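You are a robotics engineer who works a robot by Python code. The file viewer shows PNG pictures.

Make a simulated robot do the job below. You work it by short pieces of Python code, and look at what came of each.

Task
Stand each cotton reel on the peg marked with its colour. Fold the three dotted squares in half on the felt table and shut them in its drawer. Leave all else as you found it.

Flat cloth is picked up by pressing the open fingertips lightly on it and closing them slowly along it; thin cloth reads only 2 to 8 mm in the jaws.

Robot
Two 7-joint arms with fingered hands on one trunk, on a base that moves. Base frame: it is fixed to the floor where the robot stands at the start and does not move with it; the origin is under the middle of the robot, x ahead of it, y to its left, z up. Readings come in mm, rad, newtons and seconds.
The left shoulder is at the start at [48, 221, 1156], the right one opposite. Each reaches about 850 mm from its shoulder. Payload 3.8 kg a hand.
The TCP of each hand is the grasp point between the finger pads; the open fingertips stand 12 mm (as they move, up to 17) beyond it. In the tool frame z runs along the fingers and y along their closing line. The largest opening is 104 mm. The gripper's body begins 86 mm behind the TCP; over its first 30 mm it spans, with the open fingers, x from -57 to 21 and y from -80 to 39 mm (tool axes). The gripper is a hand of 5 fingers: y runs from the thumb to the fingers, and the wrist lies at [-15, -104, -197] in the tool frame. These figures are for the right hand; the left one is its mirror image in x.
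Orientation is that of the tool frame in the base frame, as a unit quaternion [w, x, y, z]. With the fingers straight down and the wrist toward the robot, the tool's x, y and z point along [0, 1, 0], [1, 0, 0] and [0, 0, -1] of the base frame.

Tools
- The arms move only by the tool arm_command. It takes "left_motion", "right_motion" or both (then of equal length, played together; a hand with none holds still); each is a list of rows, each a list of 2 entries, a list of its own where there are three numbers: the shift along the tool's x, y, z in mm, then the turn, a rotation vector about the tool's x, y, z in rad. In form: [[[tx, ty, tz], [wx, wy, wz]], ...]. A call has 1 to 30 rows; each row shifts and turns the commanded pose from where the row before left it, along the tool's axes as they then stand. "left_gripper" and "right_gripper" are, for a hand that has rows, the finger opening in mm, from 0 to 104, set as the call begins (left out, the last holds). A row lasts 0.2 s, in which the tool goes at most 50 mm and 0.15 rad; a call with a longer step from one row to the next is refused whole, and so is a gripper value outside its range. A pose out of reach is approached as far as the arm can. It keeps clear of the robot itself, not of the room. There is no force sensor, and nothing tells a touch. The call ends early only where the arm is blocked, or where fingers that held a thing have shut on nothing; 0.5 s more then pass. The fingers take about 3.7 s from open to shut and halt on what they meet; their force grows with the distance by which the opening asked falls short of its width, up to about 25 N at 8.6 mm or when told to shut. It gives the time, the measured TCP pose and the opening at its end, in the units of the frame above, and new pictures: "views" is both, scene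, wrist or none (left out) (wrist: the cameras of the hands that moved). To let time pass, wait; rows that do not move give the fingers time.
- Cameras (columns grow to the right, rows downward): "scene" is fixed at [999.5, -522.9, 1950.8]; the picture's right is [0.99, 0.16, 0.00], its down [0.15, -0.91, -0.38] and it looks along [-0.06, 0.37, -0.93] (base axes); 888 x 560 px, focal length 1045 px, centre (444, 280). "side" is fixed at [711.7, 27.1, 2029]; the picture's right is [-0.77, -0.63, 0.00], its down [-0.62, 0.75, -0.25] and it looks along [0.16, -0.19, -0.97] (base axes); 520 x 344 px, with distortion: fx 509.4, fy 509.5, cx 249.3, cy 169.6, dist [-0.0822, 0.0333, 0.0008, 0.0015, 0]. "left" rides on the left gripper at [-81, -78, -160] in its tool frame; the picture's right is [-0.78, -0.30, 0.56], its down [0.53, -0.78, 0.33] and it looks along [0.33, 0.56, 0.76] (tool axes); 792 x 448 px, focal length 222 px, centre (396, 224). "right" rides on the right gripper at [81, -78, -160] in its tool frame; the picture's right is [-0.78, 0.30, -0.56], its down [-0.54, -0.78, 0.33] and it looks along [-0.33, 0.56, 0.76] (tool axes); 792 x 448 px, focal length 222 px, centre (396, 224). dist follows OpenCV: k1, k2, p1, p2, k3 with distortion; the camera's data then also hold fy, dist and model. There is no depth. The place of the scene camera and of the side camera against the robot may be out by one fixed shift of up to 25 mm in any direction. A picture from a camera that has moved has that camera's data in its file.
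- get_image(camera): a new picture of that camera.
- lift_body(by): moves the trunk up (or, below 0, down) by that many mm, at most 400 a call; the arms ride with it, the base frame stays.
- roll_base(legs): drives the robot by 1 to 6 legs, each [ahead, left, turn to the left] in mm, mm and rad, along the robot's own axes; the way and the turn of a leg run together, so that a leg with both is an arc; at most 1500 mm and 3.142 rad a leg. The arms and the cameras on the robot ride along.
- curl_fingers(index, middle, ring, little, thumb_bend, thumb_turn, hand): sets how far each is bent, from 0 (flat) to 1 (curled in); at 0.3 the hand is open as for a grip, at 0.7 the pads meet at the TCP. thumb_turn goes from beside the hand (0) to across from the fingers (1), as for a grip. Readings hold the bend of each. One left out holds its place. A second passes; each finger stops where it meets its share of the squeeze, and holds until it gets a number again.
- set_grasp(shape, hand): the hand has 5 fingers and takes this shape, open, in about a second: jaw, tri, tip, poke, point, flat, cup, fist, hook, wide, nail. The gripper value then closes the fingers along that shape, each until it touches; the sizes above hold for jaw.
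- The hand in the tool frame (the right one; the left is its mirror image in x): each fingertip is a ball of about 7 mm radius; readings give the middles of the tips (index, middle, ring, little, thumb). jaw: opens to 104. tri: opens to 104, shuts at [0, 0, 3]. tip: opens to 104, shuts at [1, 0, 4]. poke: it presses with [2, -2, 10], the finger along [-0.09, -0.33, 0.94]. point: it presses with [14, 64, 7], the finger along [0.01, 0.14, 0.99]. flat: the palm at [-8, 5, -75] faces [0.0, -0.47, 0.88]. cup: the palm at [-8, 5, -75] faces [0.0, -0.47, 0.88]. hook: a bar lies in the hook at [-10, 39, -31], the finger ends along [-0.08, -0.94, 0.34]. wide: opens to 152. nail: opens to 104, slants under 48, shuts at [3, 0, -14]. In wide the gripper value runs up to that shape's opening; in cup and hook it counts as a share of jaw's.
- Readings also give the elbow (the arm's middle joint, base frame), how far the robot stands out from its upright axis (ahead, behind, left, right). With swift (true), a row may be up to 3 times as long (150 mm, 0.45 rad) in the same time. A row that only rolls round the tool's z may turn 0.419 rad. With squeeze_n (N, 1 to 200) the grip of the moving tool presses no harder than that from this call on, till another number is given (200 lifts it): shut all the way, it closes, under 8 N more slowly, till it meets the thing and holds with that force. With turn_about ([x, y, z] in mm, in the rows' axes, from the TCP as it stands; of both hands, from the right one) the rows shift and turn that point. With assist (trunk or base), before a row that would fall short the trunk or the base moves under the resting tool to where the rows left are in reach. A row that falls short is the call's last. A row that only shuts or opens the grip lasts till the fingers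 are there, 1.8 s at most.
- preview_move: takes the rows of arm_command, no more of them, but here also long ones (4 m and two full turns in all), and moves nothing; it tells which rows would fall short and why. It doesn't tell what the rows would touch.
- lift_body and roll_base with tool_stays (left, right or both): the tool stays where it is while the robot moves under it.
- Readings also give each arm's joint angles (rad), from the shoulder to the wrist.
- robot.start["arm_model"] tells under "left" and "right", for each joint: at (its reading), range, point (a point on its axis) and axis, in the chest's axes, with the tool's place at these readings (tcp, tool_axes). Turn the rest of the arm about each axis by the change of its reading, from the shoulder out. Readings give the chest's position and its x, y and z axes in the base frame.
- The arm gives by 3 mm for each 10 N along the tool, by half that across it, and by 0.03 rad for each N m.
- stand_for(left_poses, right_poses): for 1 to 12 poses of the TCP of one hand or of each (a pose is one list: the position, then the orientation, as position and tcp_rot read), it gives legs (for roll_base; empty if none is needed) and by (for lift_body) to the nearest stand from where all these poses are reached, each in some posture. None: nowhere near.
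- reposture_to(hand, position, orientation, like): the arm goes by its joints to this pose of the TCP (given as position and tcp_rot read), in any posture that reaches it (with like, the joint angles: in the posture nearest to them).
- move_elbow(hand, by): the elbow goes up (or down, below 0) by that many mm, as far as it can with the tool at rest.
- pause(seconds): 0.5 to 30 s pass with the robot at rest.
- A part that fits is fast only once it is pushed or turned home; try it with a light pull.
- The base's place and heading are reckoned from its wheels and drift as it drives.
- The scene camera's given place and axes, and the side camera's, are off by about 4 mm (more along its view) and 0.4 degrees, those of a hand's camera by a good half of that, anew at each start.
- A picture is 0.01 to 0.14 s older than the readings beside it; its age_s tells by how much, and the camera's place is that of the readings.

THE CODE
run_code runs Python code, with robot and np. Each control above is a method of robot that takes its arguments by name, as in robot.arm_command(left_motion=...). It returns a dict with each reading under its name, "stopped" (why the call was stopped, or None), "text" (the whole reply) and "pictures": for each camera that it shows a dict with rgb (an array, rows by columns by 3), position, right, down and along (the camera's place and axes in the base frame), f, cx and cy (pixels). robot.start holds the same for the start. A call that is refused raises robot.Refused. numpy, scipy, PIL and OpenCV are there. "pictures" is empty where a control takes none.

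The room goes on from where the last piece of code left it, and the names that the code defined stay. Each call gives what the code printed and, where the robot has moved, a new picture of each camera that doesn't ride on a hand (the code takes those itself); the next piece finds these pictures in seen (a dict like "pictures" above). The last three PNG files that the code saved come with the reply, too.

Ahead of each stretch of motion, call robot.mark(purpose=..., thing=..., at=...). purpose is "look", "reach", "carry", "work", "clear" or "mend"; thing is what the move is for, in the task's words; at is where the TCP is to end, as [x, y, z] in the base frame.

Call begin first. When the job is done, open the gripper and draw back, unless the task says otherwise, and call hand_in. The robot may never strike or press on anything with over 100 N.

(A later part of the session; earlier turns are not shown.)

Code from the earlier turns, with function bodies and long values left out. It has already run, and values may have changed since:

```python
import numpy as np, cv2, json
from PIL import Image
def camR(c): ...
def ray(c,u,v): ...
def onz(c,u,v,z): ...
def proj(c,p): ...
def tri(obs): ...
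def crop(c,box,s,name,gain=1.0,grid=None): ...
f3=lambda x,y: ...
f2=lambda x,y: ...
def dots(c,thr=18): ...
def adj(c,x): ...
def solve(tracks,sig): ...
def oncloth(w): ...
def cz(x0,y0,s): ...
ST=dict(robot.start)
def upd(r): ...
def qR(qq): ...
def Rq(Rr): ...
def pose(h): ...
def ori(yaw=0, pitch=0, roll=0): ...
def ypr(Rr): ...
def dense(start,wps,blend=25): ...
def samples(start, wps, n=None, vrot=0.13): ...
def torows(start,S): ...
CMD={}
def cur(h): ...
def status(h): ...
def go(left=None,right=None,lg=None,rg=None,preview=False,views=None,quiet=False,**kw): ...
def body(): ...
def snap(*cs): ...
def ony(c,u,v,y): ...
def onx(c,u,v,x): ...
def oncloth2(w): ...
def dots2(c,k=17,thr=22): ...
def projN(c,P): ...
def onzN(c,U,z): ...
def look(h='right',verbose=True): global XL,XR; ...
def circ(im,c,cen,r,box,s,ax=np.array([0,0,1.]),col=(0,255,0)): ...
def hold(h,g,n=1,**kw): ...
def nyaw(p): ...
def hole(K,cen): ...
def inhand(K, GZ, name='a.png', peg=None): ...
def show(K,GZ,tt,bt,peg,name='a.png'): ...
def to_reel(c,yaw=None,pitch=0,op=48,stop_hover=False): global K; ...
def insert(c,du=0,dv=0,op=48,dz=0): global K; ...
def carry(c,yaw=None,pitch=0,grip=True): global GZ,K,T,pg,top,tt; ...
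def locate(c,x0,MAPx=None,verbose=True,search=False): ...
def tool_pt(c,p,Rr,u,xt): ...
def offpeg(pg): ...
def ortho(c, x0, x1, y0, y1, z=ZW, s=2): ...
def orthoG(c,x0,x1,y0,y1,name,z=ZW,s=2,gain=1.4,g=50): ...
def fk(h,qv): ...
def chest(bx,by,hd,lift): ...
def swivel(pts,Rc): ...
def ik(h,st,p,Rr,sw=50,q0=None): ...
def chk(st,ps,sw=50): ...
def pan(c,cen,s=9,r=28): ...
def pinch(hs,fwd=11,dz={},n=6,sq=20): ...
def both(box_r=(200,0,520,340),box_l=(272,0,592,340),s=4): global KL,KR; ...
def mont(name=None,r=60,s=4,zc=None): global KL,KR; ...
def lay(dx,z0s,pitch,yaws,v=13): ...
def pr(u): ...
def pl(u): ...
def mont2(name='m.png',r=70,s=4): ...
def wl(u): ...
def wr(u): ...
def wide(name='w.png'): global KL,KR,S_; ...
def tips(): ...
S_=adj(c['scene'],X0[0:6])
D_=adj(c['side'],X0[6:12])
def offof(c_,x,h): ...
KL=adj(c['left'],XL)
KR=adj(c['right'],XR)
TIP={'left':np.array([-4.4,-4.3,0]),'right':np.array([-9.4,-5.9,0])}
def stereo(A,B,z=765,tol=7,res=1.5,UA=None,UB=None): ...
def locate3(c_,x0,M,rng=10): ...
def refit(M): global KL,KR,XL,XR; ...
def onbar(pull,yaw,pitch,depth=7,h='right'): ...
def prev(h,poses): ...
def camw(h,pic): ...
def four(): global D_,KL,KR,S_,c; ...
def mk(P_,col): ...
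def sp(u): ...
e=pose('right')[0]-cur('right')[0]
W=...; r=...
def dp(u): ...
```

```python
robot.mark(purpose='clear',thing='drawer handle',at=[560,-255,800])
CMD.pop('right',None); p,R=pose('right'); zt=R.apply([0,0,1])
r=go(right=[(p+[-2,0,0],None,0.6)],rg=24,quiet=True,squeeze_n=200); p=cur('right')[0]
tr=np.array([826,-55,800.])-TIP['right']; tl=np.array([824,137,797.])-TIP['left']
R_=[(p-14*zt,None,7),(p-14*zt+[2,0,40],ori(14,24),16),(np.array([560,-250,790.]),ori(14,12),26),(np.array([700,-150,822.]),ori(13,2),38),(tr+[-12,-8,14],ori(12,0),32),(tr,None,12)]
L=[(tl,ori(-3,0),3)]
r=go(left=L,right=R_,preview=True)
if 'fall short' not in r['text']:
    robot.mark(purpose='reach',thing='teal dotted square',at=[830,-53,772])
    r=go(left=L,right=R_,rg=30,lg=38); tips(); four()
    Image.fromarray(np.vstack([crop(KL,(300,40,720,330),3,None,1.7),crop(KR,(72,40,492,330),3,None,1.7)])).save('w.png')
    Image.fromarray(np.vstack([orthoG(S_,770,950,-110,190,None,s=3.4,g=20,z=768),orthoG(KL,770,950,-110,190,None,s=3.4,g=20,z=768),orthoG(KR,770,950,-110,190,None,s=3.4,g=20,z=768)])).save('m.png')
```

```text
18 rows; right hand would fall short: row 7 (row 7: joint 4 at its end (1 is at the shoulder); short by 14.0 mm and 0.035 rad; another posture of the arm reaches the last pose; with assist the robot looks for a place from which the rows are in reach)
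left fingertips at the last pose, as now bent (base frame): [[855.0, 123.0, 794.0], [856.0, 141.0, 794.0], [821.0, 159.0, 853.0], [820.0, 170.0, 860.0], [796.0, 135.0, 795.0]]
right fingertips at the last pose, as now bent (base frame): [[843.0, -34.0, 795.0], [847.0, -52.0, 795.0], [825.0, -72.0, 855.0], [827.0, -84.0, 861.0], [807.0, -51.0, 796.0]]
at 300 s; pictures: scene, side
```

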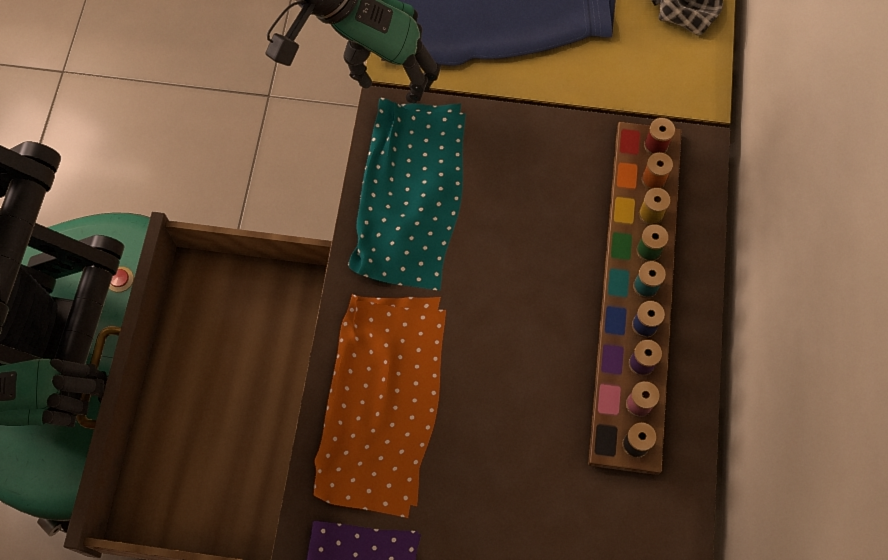

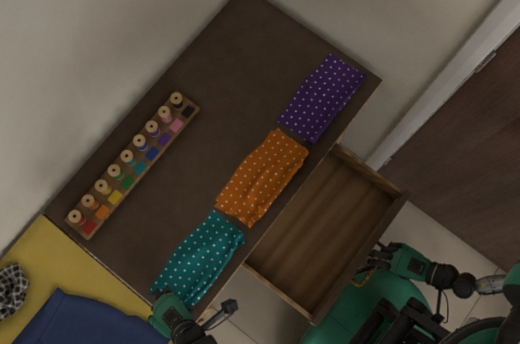

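```python
R_=[(p-14*zt,None,7),(p-14*zt+[0,0,40],ori(14,29),16),(np.array([545,-258,770.]),ori(14,27),22),(np.array([620,-235,785.]),ori(14,20),30),(np.array([720,-150,820.]),ori(13,5),38),(tr+[-12,-8,14],ori(12,0),32),(tr,None,12)]
r=go(left=L,right=R_,preview=True)
if 'fall short' not in r['text']:
    robot.mark(purpose='reach',thing='teal dotted square',at=[830,-53,772])
    r=go(left=L,right=R_,rg=28,lg=38); tips(); four()
    Image.fromarray(np.vstack([crop(KL,(300,40,720,330),3,None,1.7),crop(KR,(72,40,492,330),3,None,1.7)])).save('w.png')
    Image.fromarray(np.vstack([orthoG(S_,770,950,-110,190,None,s=3.4,g=20,z=768),orthoG(KL,770,950,-110,190,None,s=3.4,g=20,z=768),orthoG(KR,770,950,-110,190,None,s=3.4,g=20,z=768)])).save('m.png')
```

```text
19 rows; every row is in reach
left fingertips at the last pose, as now bent (base frame): [[855.0, 123.0, 794.0], [856.0, 141.0, 794.0], [821.0, 159.0, 853.0], [819.0, 170.0, 860.0], [796.0, 135.0, 795.0]]
right fingertips at the last pose, as now bent (base frame): [[843.0, -34.0, 795.0], [847.0, -52.0, 795.0], [825.0, -72.0, 855.0], [826.0, -84.0, 861.0], [807.0, -51.0, 796.0]]
left: [826.3 133.4 797.1] ypr [-2.9  0.1 -0.1] gap 38.9 elbow [422.9 286.  961. ] q [0.457, 0.667, -0.461, 1.74, 0.475, -1.152, 0.463] err [ 0.  -0.3  0.1]
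right: [825.9 -47.1 798.7] ypr [12.6 -0.2 -0.5] gap 29.0 elbow [ 506.  -323.1  952.8] q [0.757, 0.065, -0.883, 1.41, 0.136, -1.274, 0.668] err [-4.3  5.6 -1.3]
left [826.3 133.4 797.1] 38.9 [[850.0, 127.2, 793.5], [850.8, 144.9, 792.9], [796.9, 138.4, 794.9]]
right [825.9 -47.1 798.7] 29.0 [[840.2, -36.4, 794.3], [843.8, -52.9, 793.8], [800.0, -54.5, 795.6]]
at 304 s; pictures: scene, side, w.png, m.png
```

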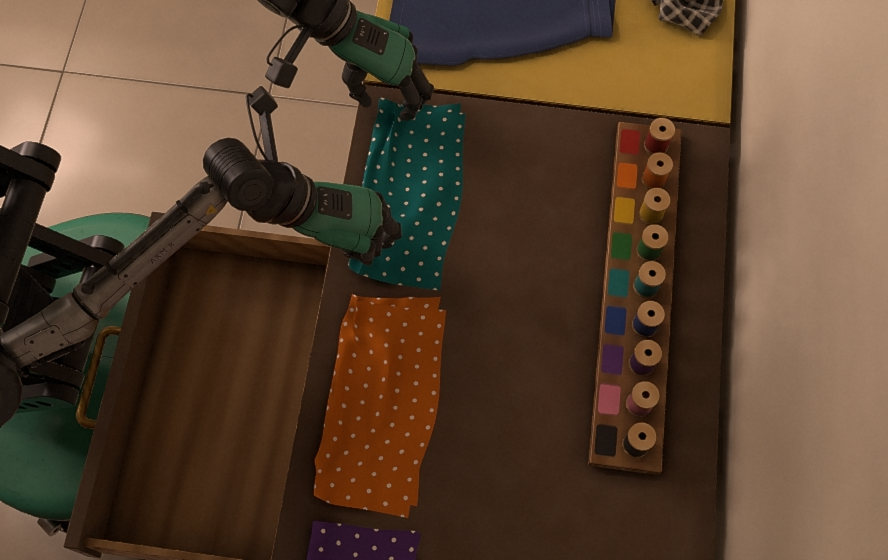

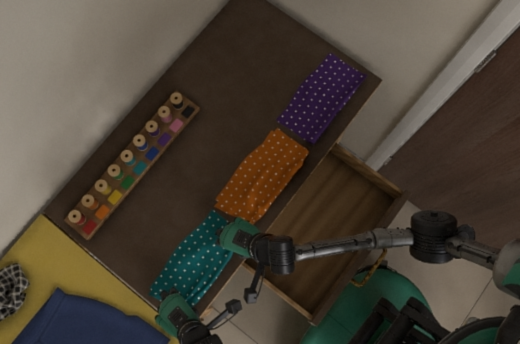

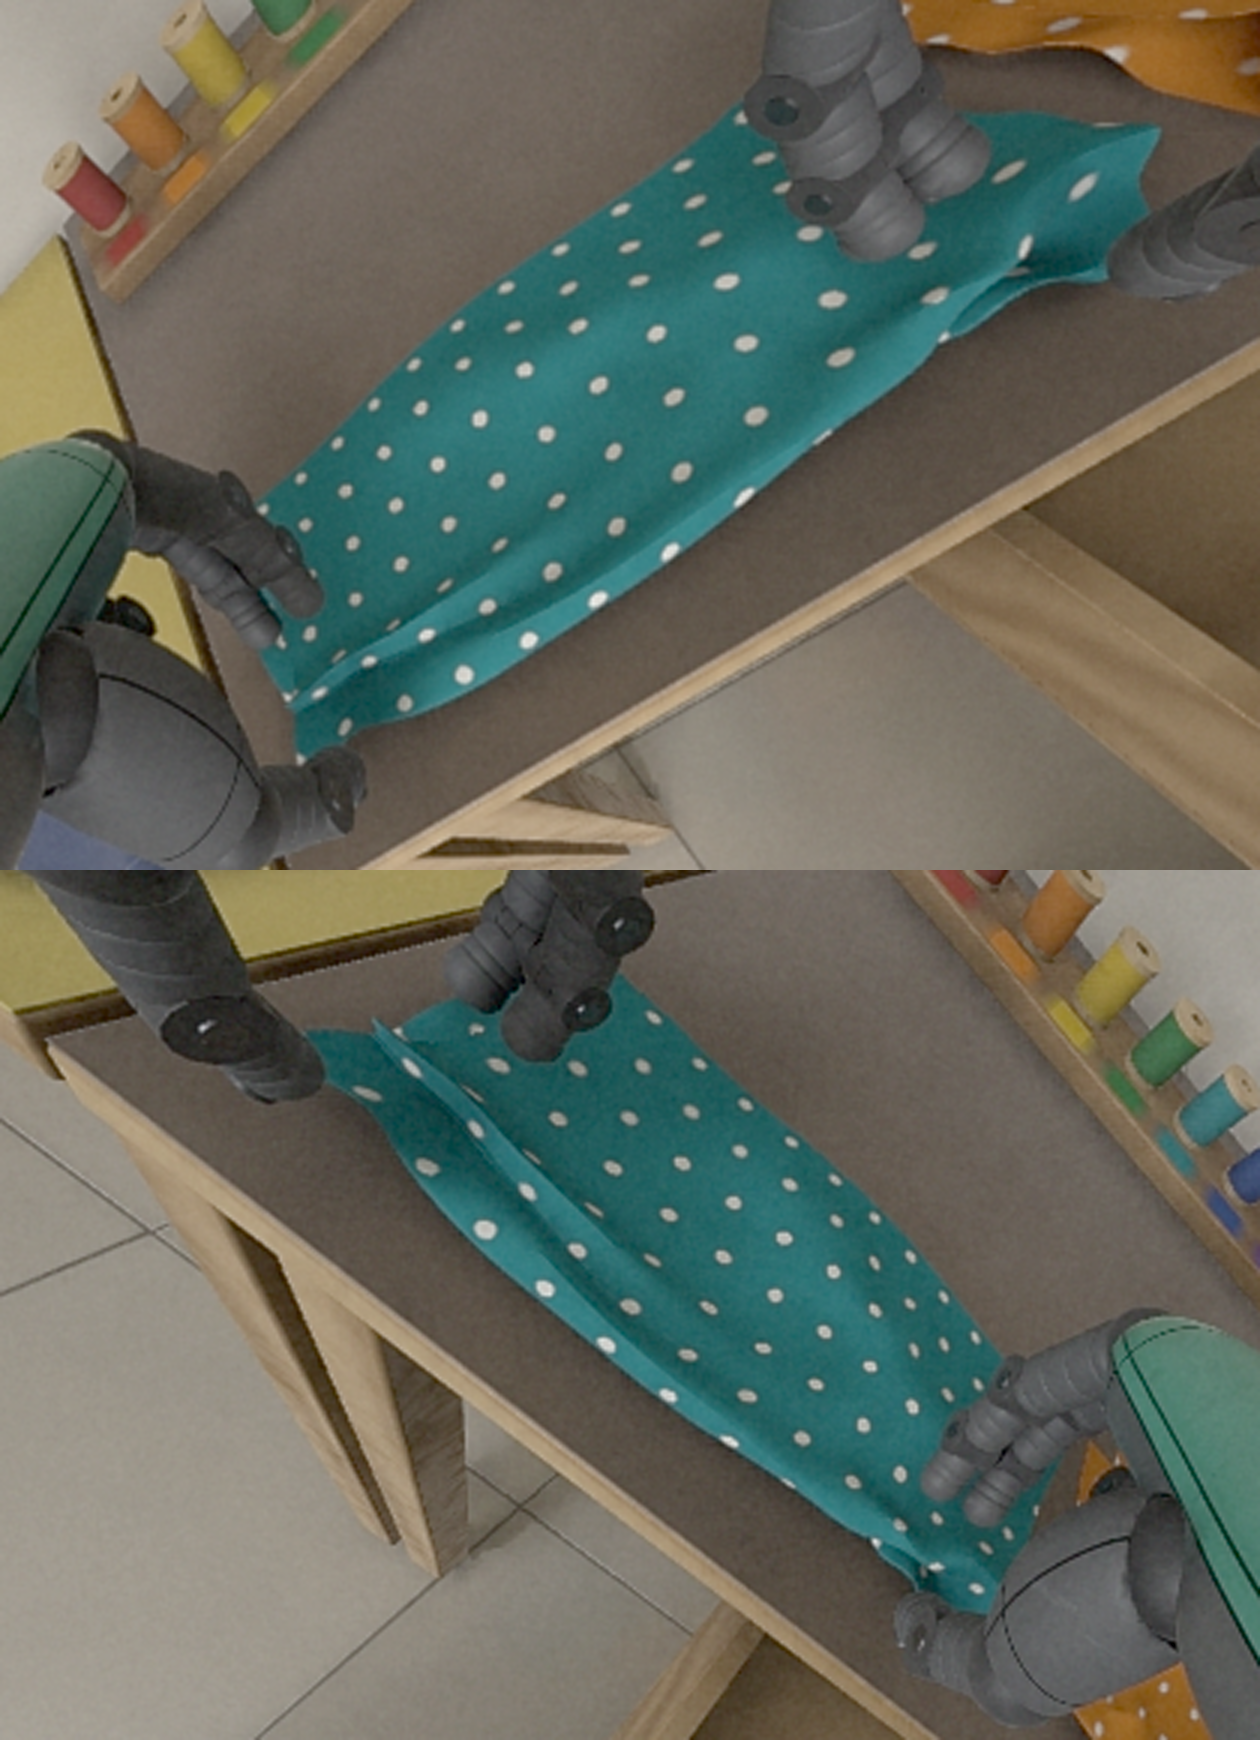

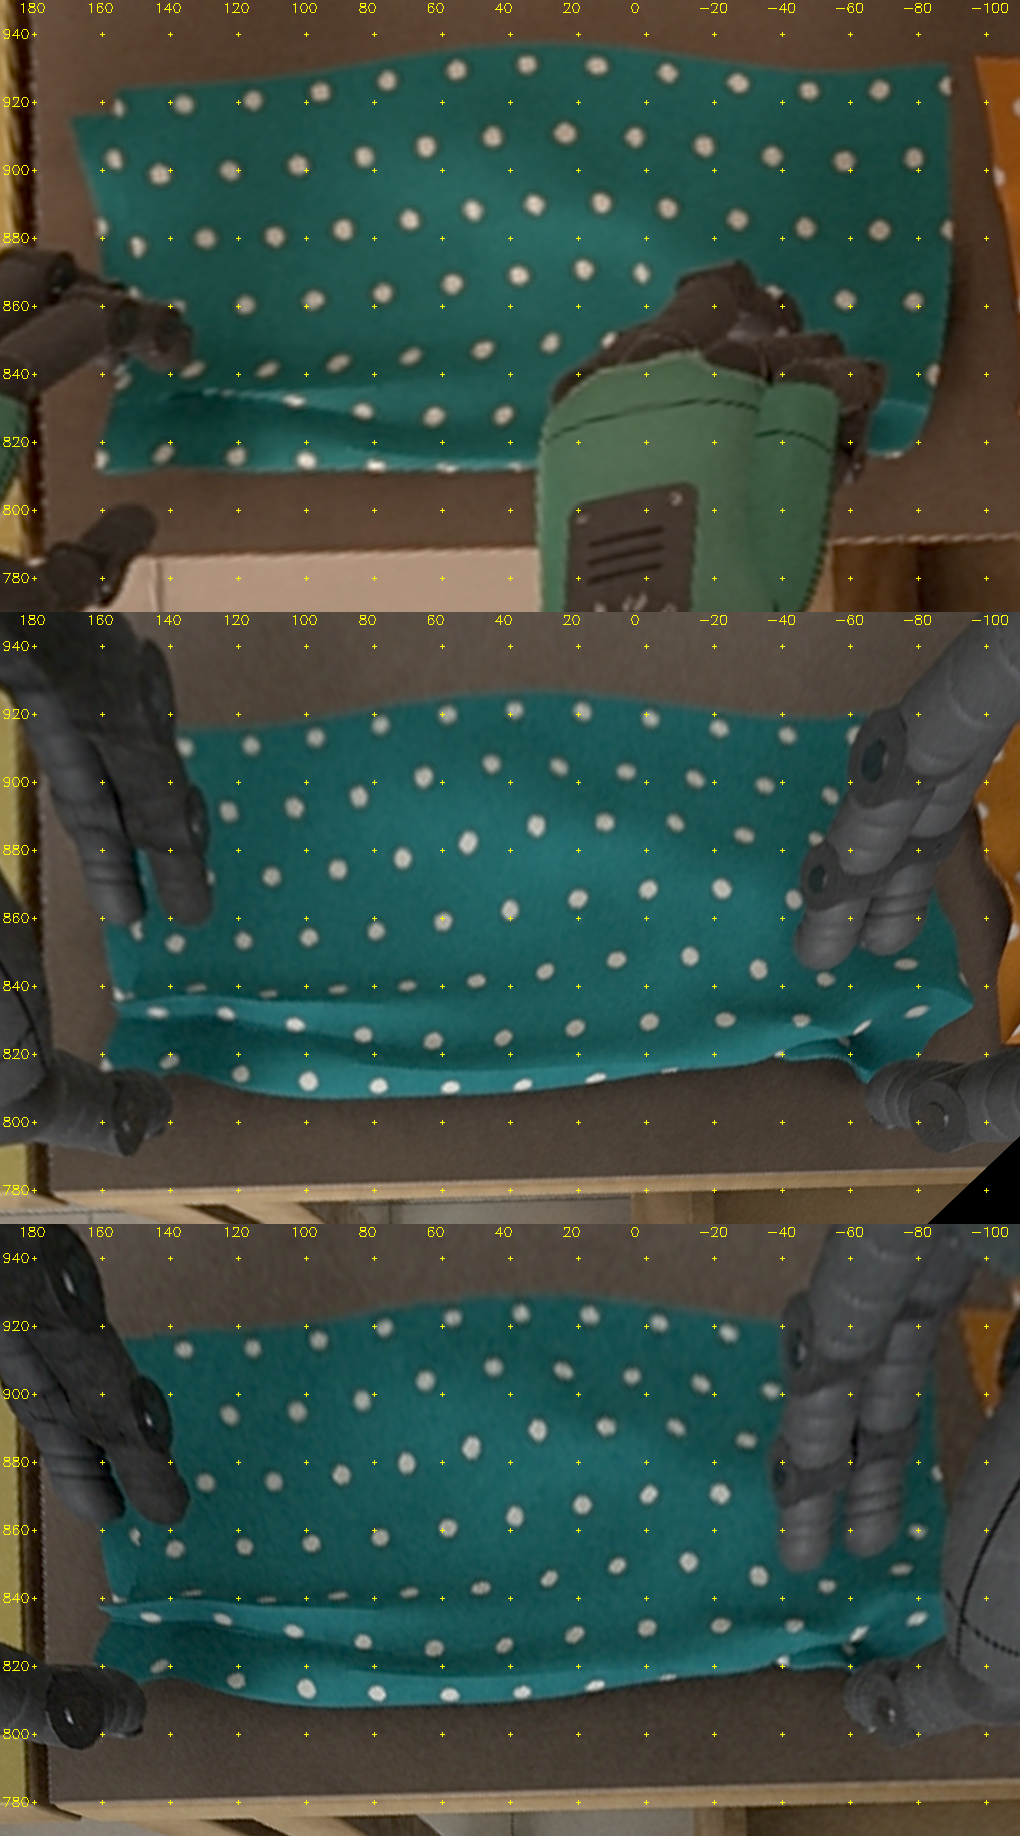

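```python
CMD.clear()
tl=np.array([824,133,0.])-TIP['left']; tr=np.array([824,-53,0.])-TIP['right']
r=go(left=[(tl+[0,0,778],ori(-3,0.5),10),(tl+[0,0,770.6],None,4)],right=[(tr+[0,0,779],ori(12,0.5),10),(tr+[0,0,771.8],None,4)]); tips()
dl=np.array([1,-0.05,0]); dr=np.array([.98,.2,0])
r=go(left=[(cur('left')[0]+18*dl,None,2.6)],right=[(cur('right')[0]+13*dr,None,2.6),(cur('right')[0]+13.5*dr,None,0.26)],lg=0,rg=0,squeeze_n=9); tips(); four()
Image.fromarray(np.vstack([crop(KL,(300,40,720,330),3,None,1.7),crop(KR,(72,40,492,330),3,None,1.7)])).save('w.png')
```

```text
left: [827.  129.8 771.1] ypr [-3.4  0.5  0. ] gap 38.9 elbow [418.9 280.  953.9] q [0.435, 0.642, -0.482, 1.689, 0.44, -1.08, 0.457] err [0.7 0.1 0.5]
right: [828.9 -49.9 773.9] ypr [12.1  0.6  0. ] gap 29.0 elbow [ 500.  -322.7  947. ] q [0.731, 0.066, -0.888, 1.36, 0.112, -1.194, 0.684] err [0.7 0.8 2.1]
left [827.  129.8 771.1] 38.9 [[850.6, 123.3, 767.7], [851.6, 141.1, 767.1], [797.6, 135.0, 768.7]]
right [828.9 -49.9 773.9] 29.0 [[842.6, -39.8, 770.3], [846.9, -55.9, 769.2], [803.0, -57.1, 770.5]]
left: [843.8 128.6 771.4] ypr [-3.4  0.6  0. ] gap 0.0 elbow [433.  270.9 954.8] q [0.49, 0.607, -0.496, 1.614, 0.445, -1.072, 0.428] err [-0.5 -0.2  0.8]
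right: [840.6 -46.2 774.6] ypr [12.1  0.4  0. ] gap 0.0 elbow [ 506.9 -315.   953.9] q [0.763, 0.037, -0.881, 1.293, 0.124, -1.173, 0.67] err [-0.9  1.8  2.8]
left [843.8 128.6 771.4] 0.0 [[847.4, 122.5, 766.7], [845.8, 141.0, 767.4], [830.6, 132.7, 768.3]]
right [840.6 -46.2 774.6] 0.0 [[835.8, -41.4, 770.6], [839.8, -55.6, 770.7], [823.9, -51.4, 770.6]]
at 308 s; pictures: scene, side, w.png
```

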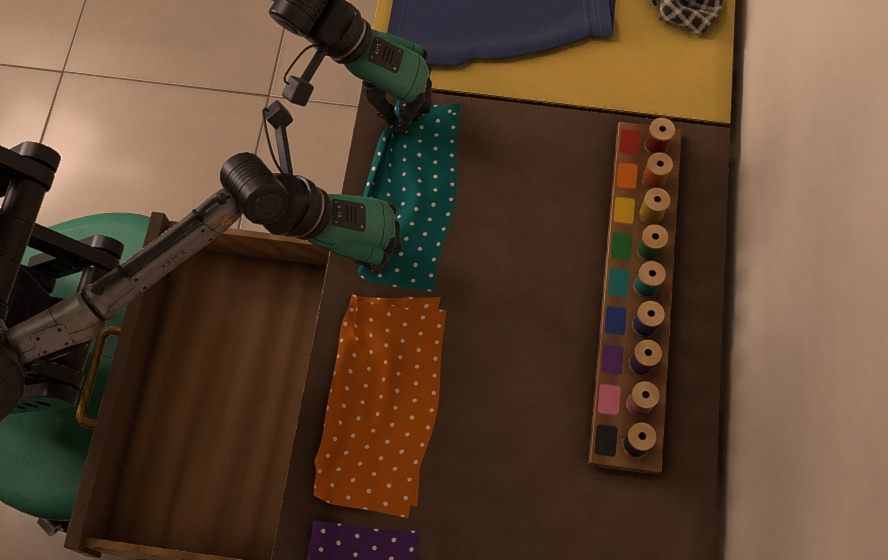

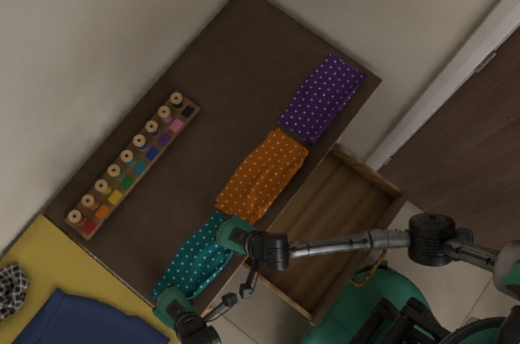

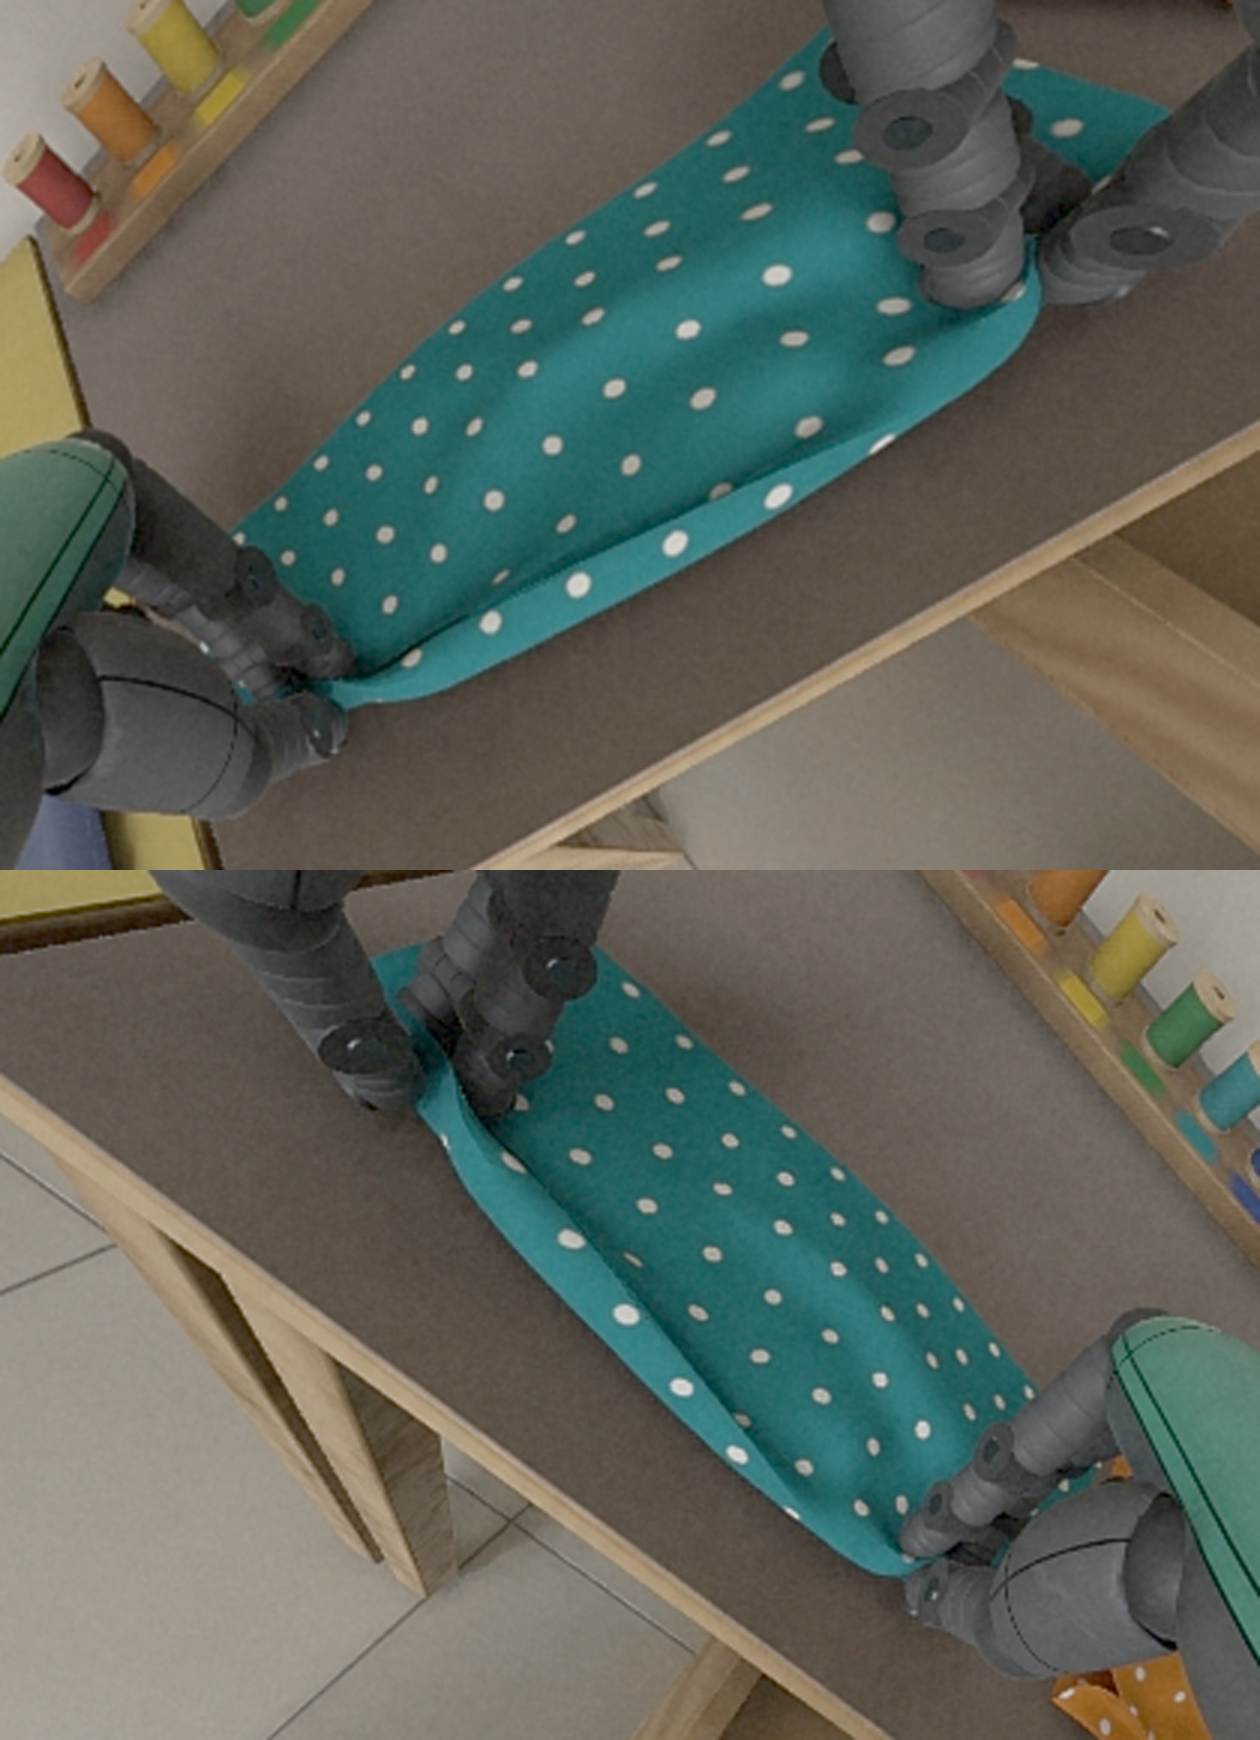

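```python
robot.mark(purpose='carry',thing='teal dotted square',at=[880,128,900])
r=go(left=[(cur('left')[0]+[1,0,14],None,5),(cur('left')[0]+[12,0,60],None,12)],right=[(cur('right')[0]+[1,0,14],None,5),(cur('right')[0]+[12,0,60],None,12)]); tips(); four()
Image.fromarray(np.vstack([crop(KL,(300,20,720,330),3,None,1.7),crop(KR,(72,20,492,330),3,None,1.7)])).save('w.png')
crop(S_,(330,80,490,310),5,'s2.png',1.6);
```

```text
left: [856.5 129.  830.5] ypr [-3.4  0.6  0.1] gap 0.0 elbow [452.1 274.  967.9] q [0.581, 0.618, -0.468, 1.672, 0.501, -1.211, 0.412] err [ 0.2  0.2 -0.1]
right: [853.4 -48.  832. ] ypr [12.1  0.3  0.1] gap 0.0 elbow [ 523.  -312.8  969.2] q [0.834, 0.026, -0.831, 1.353, 0.171, -1.295, 0.621] err [-0.1 -0.   0.2]
left [856.5 129.  830.5] 0.0 [[855.6, 121.9, 826.9], [856.6, 141.4, 824.8], [842.9, 133.2, 826.9]]
right [853.4 -48.  832. ] 0.0 [[847.5, -42.3, 829.5], [851.8, -58.9, 828.4], [837.9, -53.1, 828.4]]
at 310 s; pictures: scene, side, w.png, s2.png
```

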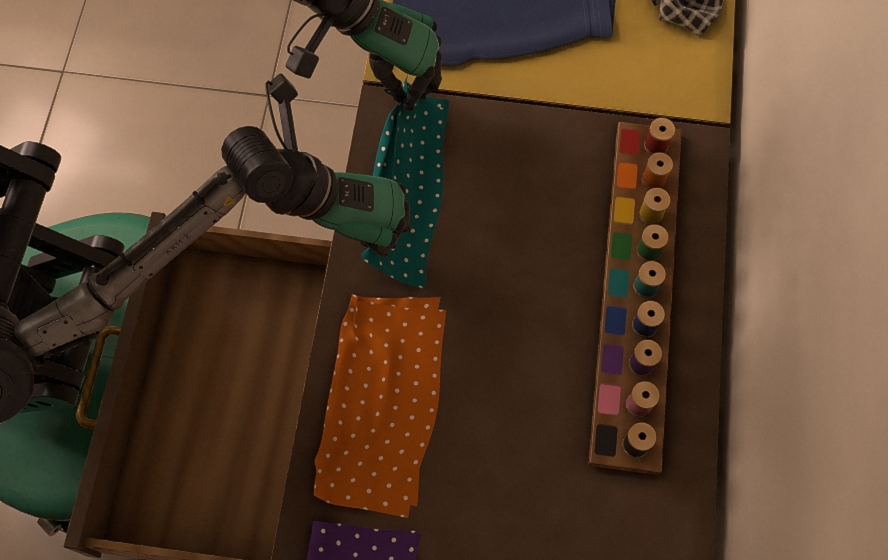

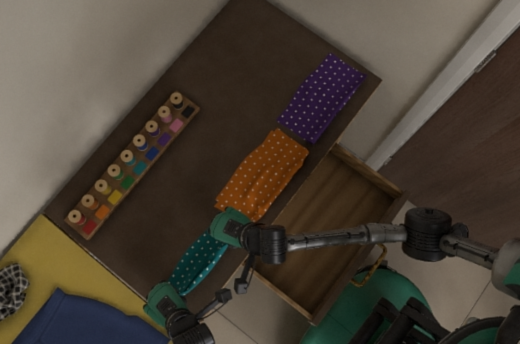

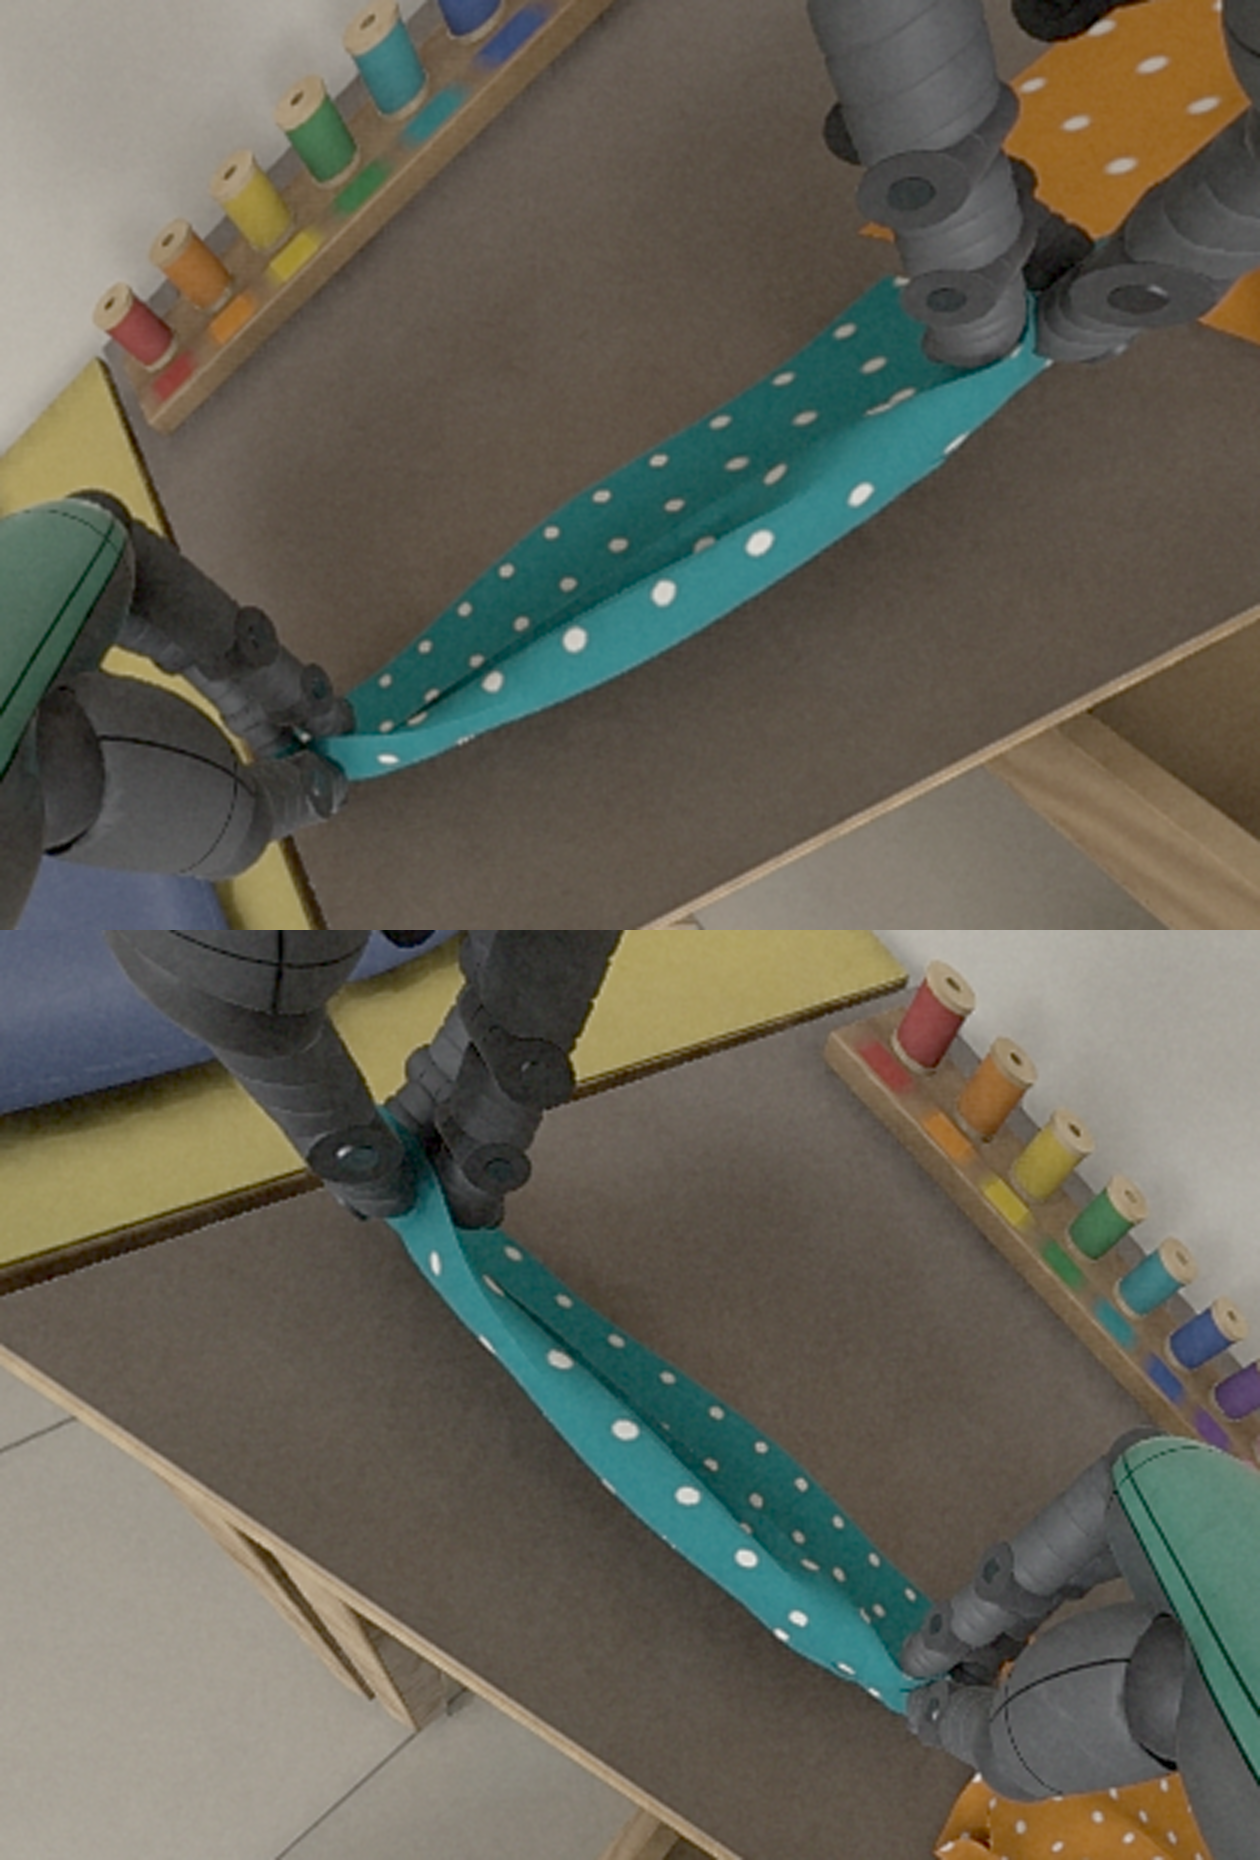

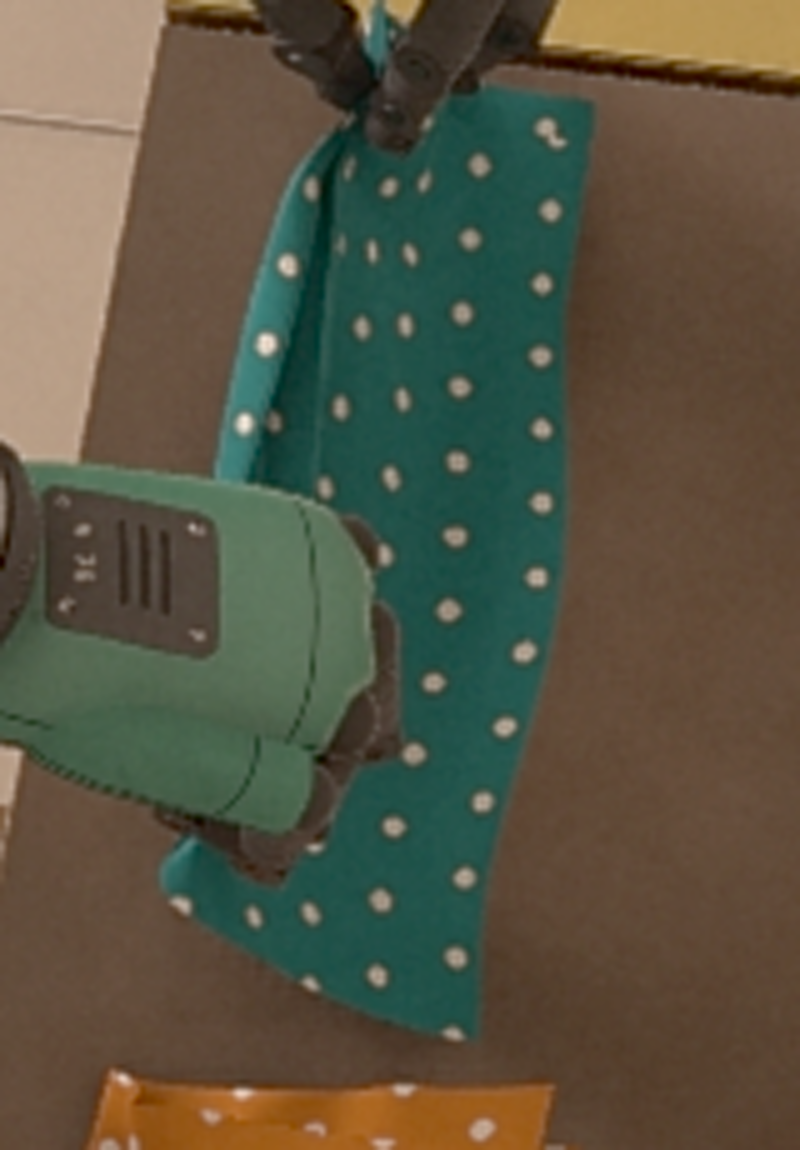

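```python
pL=cur('left')[0]; pR=cur('right')[0]
L=[(np.array([885,127,872.]),ori(-3,8),16),(np.array([930,124,897.]),ori(-3,16),16)]
R_=[(np.array([882,-52,873.]),ori(12,8),16),(np.array([929,-57,898.]),ori(12,16),16)]
r=go(left=L,right=R_); tips(); four()
Image.fromarray(np.vstack([crop(KL,(300,60,720,370),3,None,1.7),crop(KR,(72,60,492,370),3,None,1.7)])).save('w.png')
crop(S_,(380,60,540,310),5,'s2.png',1.6);
```

```text
left: [930.8 123.3 897.7] ypr [-3.  16.1  0.1] gap 0.0 elbow [478.1 258.1 974.9] q [0.686, 0.553, -0.45, 1.599, 0.386, -1.028, 0.412] err [ 0.8 -0.7  0.7]
right: [929.2 -56.6 898.7] ypr [12.1 16.1  0.3] gap 0.0 elbow [ 541.9 -321.1  990. ] q [0.929, 0.051, -0.806, 1.307, 0.096, -1.077, 0.637] err [0.2 0.4 0.7]
left [930.8 123.3 897.7] 0.0 [[930.8, 116.2, 894.8], [932.3, 135.6, 892.7], [918.6, 127.3, 891.2]]
right [929.2 -56.6 898.7] 0.0 [[924.0, -50.8, 896.4], [928.6, -67.3, 895.4], [915.1, -61.3, 892.1]]
at 313 s; pictures: scene, side, w.png, s2.png
```

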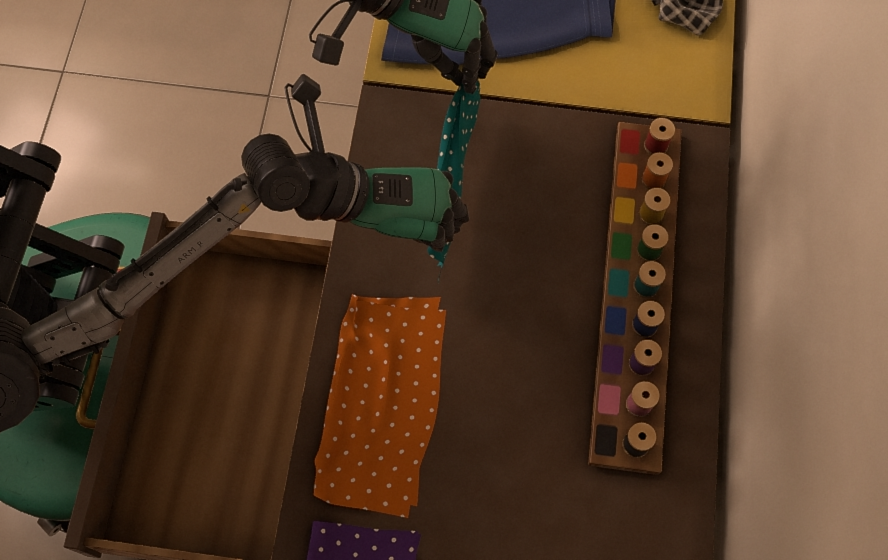

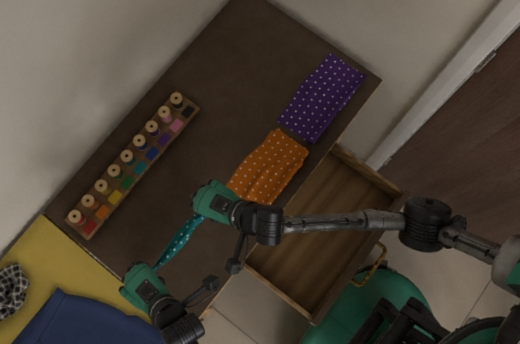

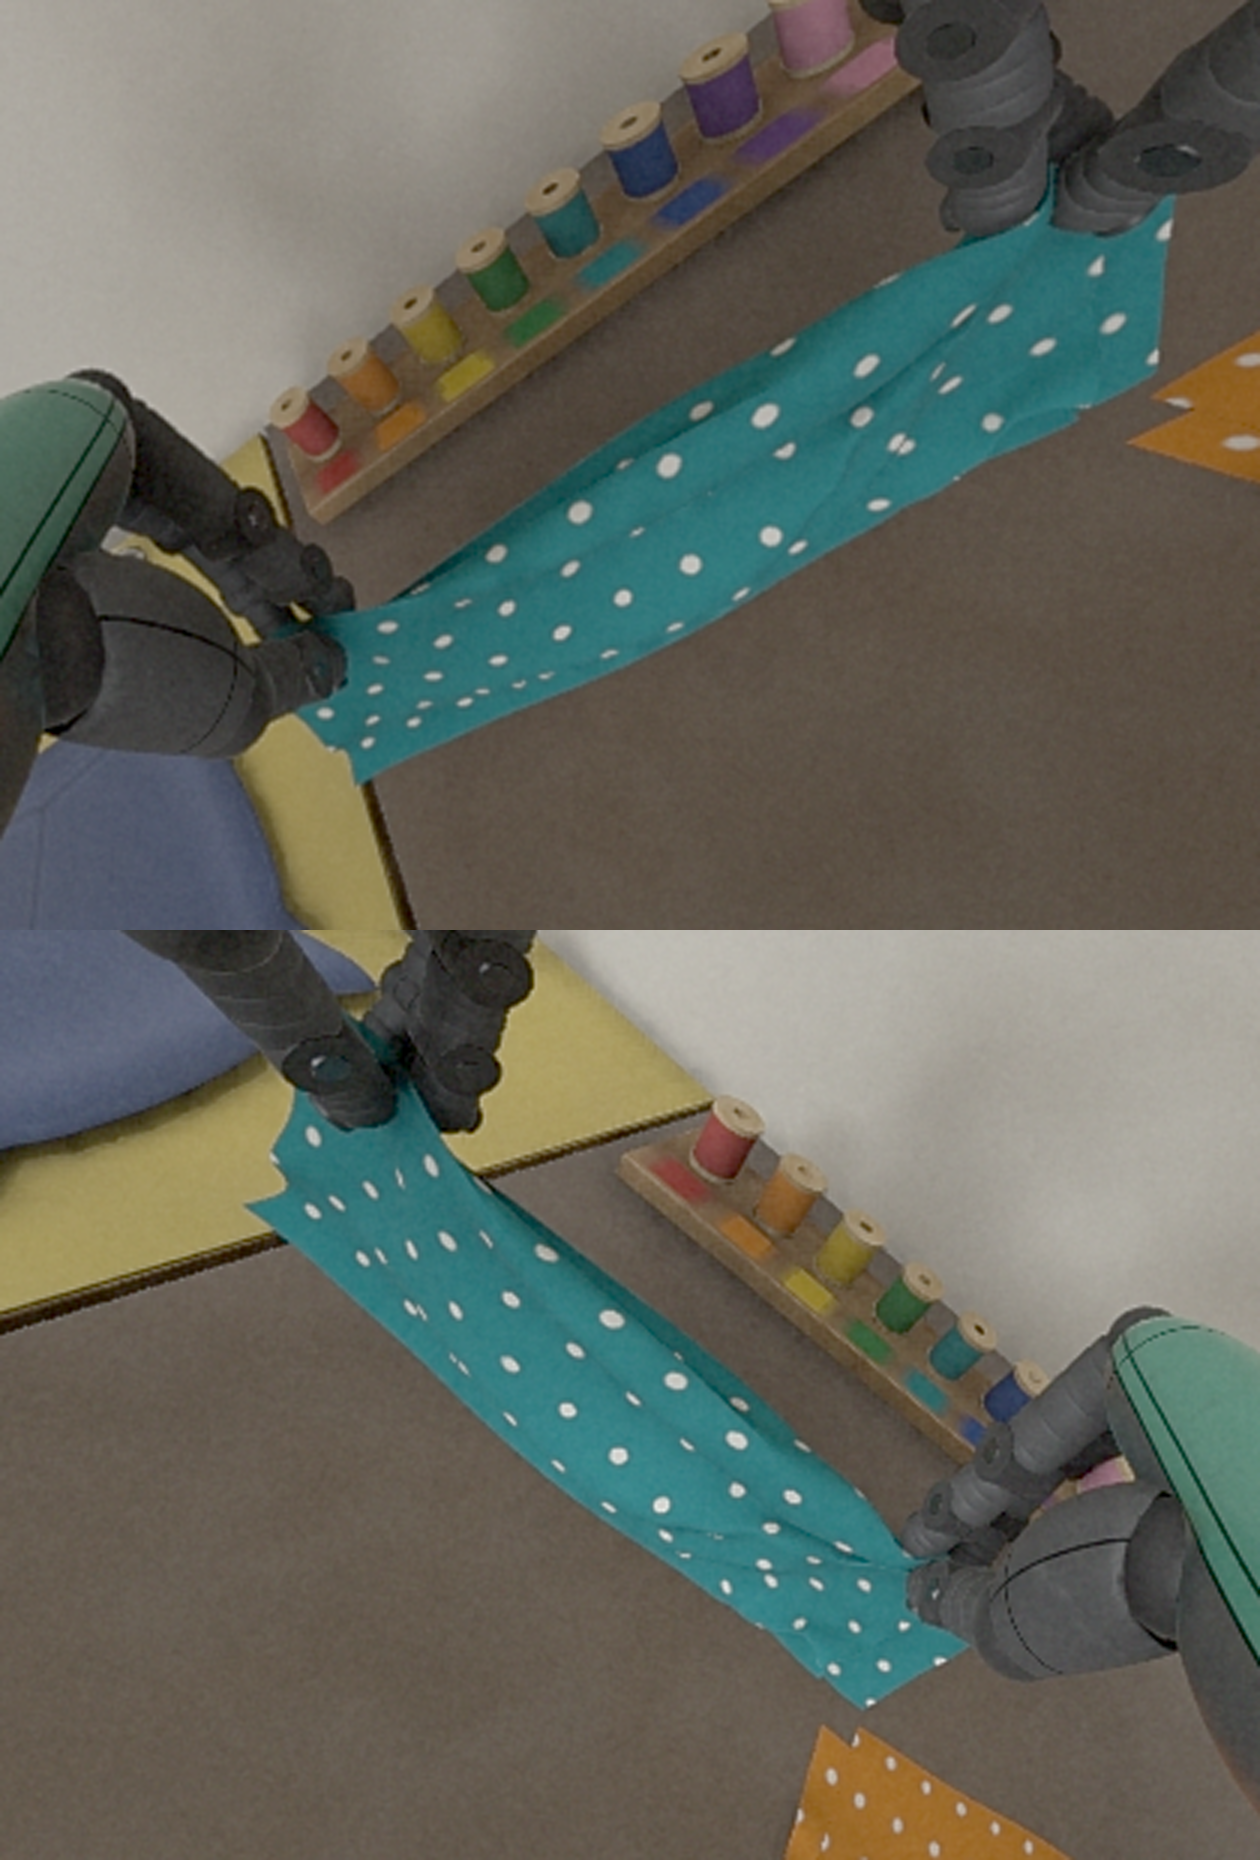

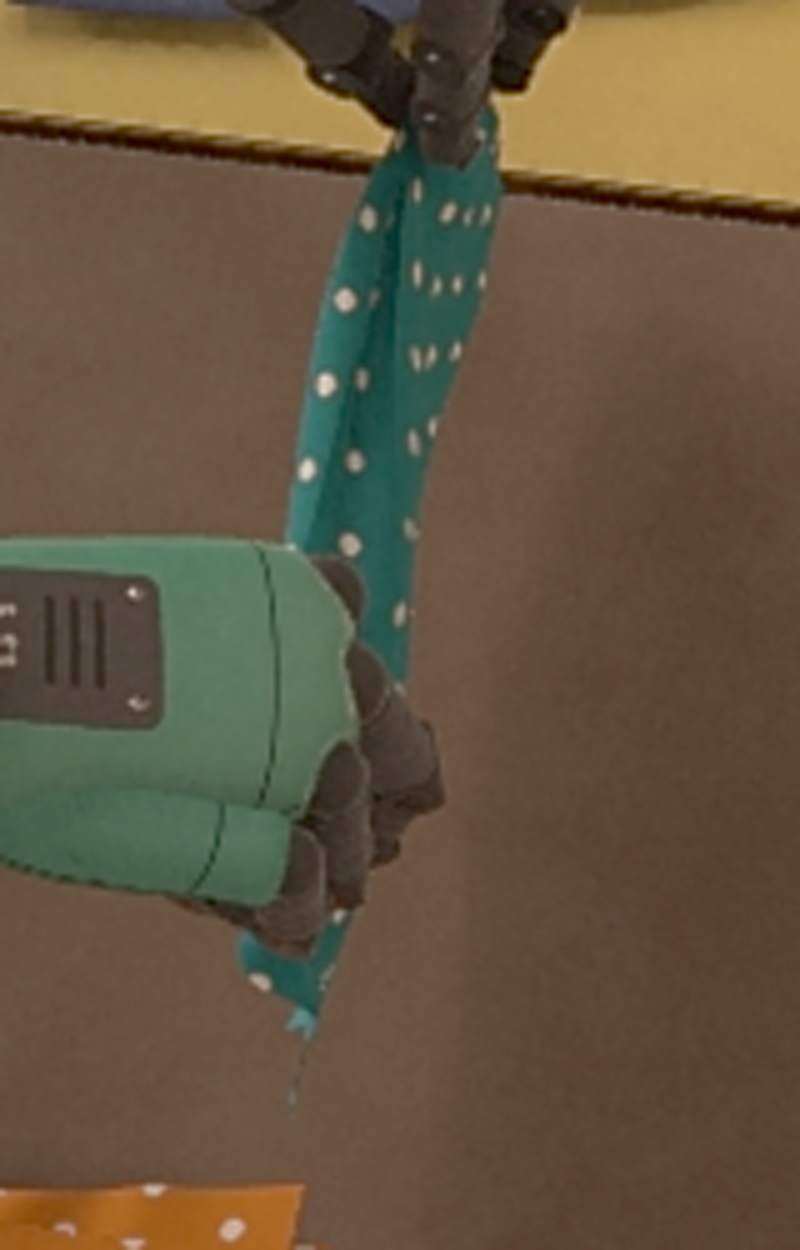

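```python
Image.fromarray(np.vstack([crop(KL,(570,100,710,240),8,None,1.7),crop(KR,(270,220,410,340),8,None,1.7)])).save('z.png')
def a_(u): return (300+u[0]/3,60+u[1]/3)
def b_(u): return (72+u[0]/3,60+(u[1]-930)/3)
for n,a,b in[('nearL corner',(357,786),(245,1203)),('farR corner',(1157,372),(863,1710)),('dot far r2',(1113,323),(883,1666)),('halfdot near R',(1097,265),(904,1626)),('dot near',(1042,347),(853,1627)),('dot',(992,423),(798,1624)),('dot2',(1000,314),(864,1585))]:
    print(n,tri([(KL,*a_(a)),(KR,*b_(b))]))
```

```text
nearL corner (array([921.7, 161.4, 820.6]), [1.3, 1.3])
farR corner (array([928.4, -97.2, 792.1]), [0.1, 0.1])
dot far r2 (array([930.6, -86.3, 820.8]), [0.1, 0.1])
halfdot near R (array([924.6, -74.2, 855.4]), [0.2, 0.2])
dot near (array([925.6, -64.3, 836. ]), [0.2, 0.2])
dot (array([923. , -50.2, 821. ]), [0.2, 0.2])
dot2 (array([925.4, -54.4, 857.7]), [0.5, 0.5])
at 313 s; pictures: none, as the robot has not moved
```

```python
four()
Image.fromarray(np.vstack([crop(KL,(570,100,710,240),8,None,1.7),crop(KR,(270,220,410,340),8,None,1.7)])).save('z2.png')
def planeview(K,x,y0,y1,z0,z1,s=4):
    yy,zz=np.meshgrid(np.arange(y1,y0,-1/s),np.arange(z1,z0,-1/s)); P=np.c_[np.full(yy.size,x),yy.ravel(),zz.ravel()]
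    U=projN(K,P)[0].astype(np.float32); im=cv2.remap(K['rgb'],U[:,0].reshape(yy.shape),U[:,1].reshape(yy.shape),cv2.INTER_CUBIC)
    im=(255*(im/255.)**(1/1.7)).astype(np.uint8)
    for y in range(int(np.ceil(y0/20))*20,int(y1),20):
        cv2.putText(im,str(y),(int((y1-y)*s)-14,12),0,.42,(255,255,0),1)
        for z in range(int(np.ceil(z0/20))*20,int(z1),20): cv2.drawMarker(im,(int((y1-y)*s),int((z1-z)*s)),(255,255,0),cv2.MARKER_CROSS,5,1)
    for z in range(int(np.ceil(z0/20))*20,int(z1),20): cv2.putText(im,str(z),(2,int((z1-z)*s)+4),0,.42,(255,255,0),1)
    return im
Image.fromarray(np.vstack([planeview(KL,925,-120,190,770,915),planeview(KR,925,-120,190,770,915)])).save('pv.png')
```

```text
at 313 s; pictures: pv.png
```

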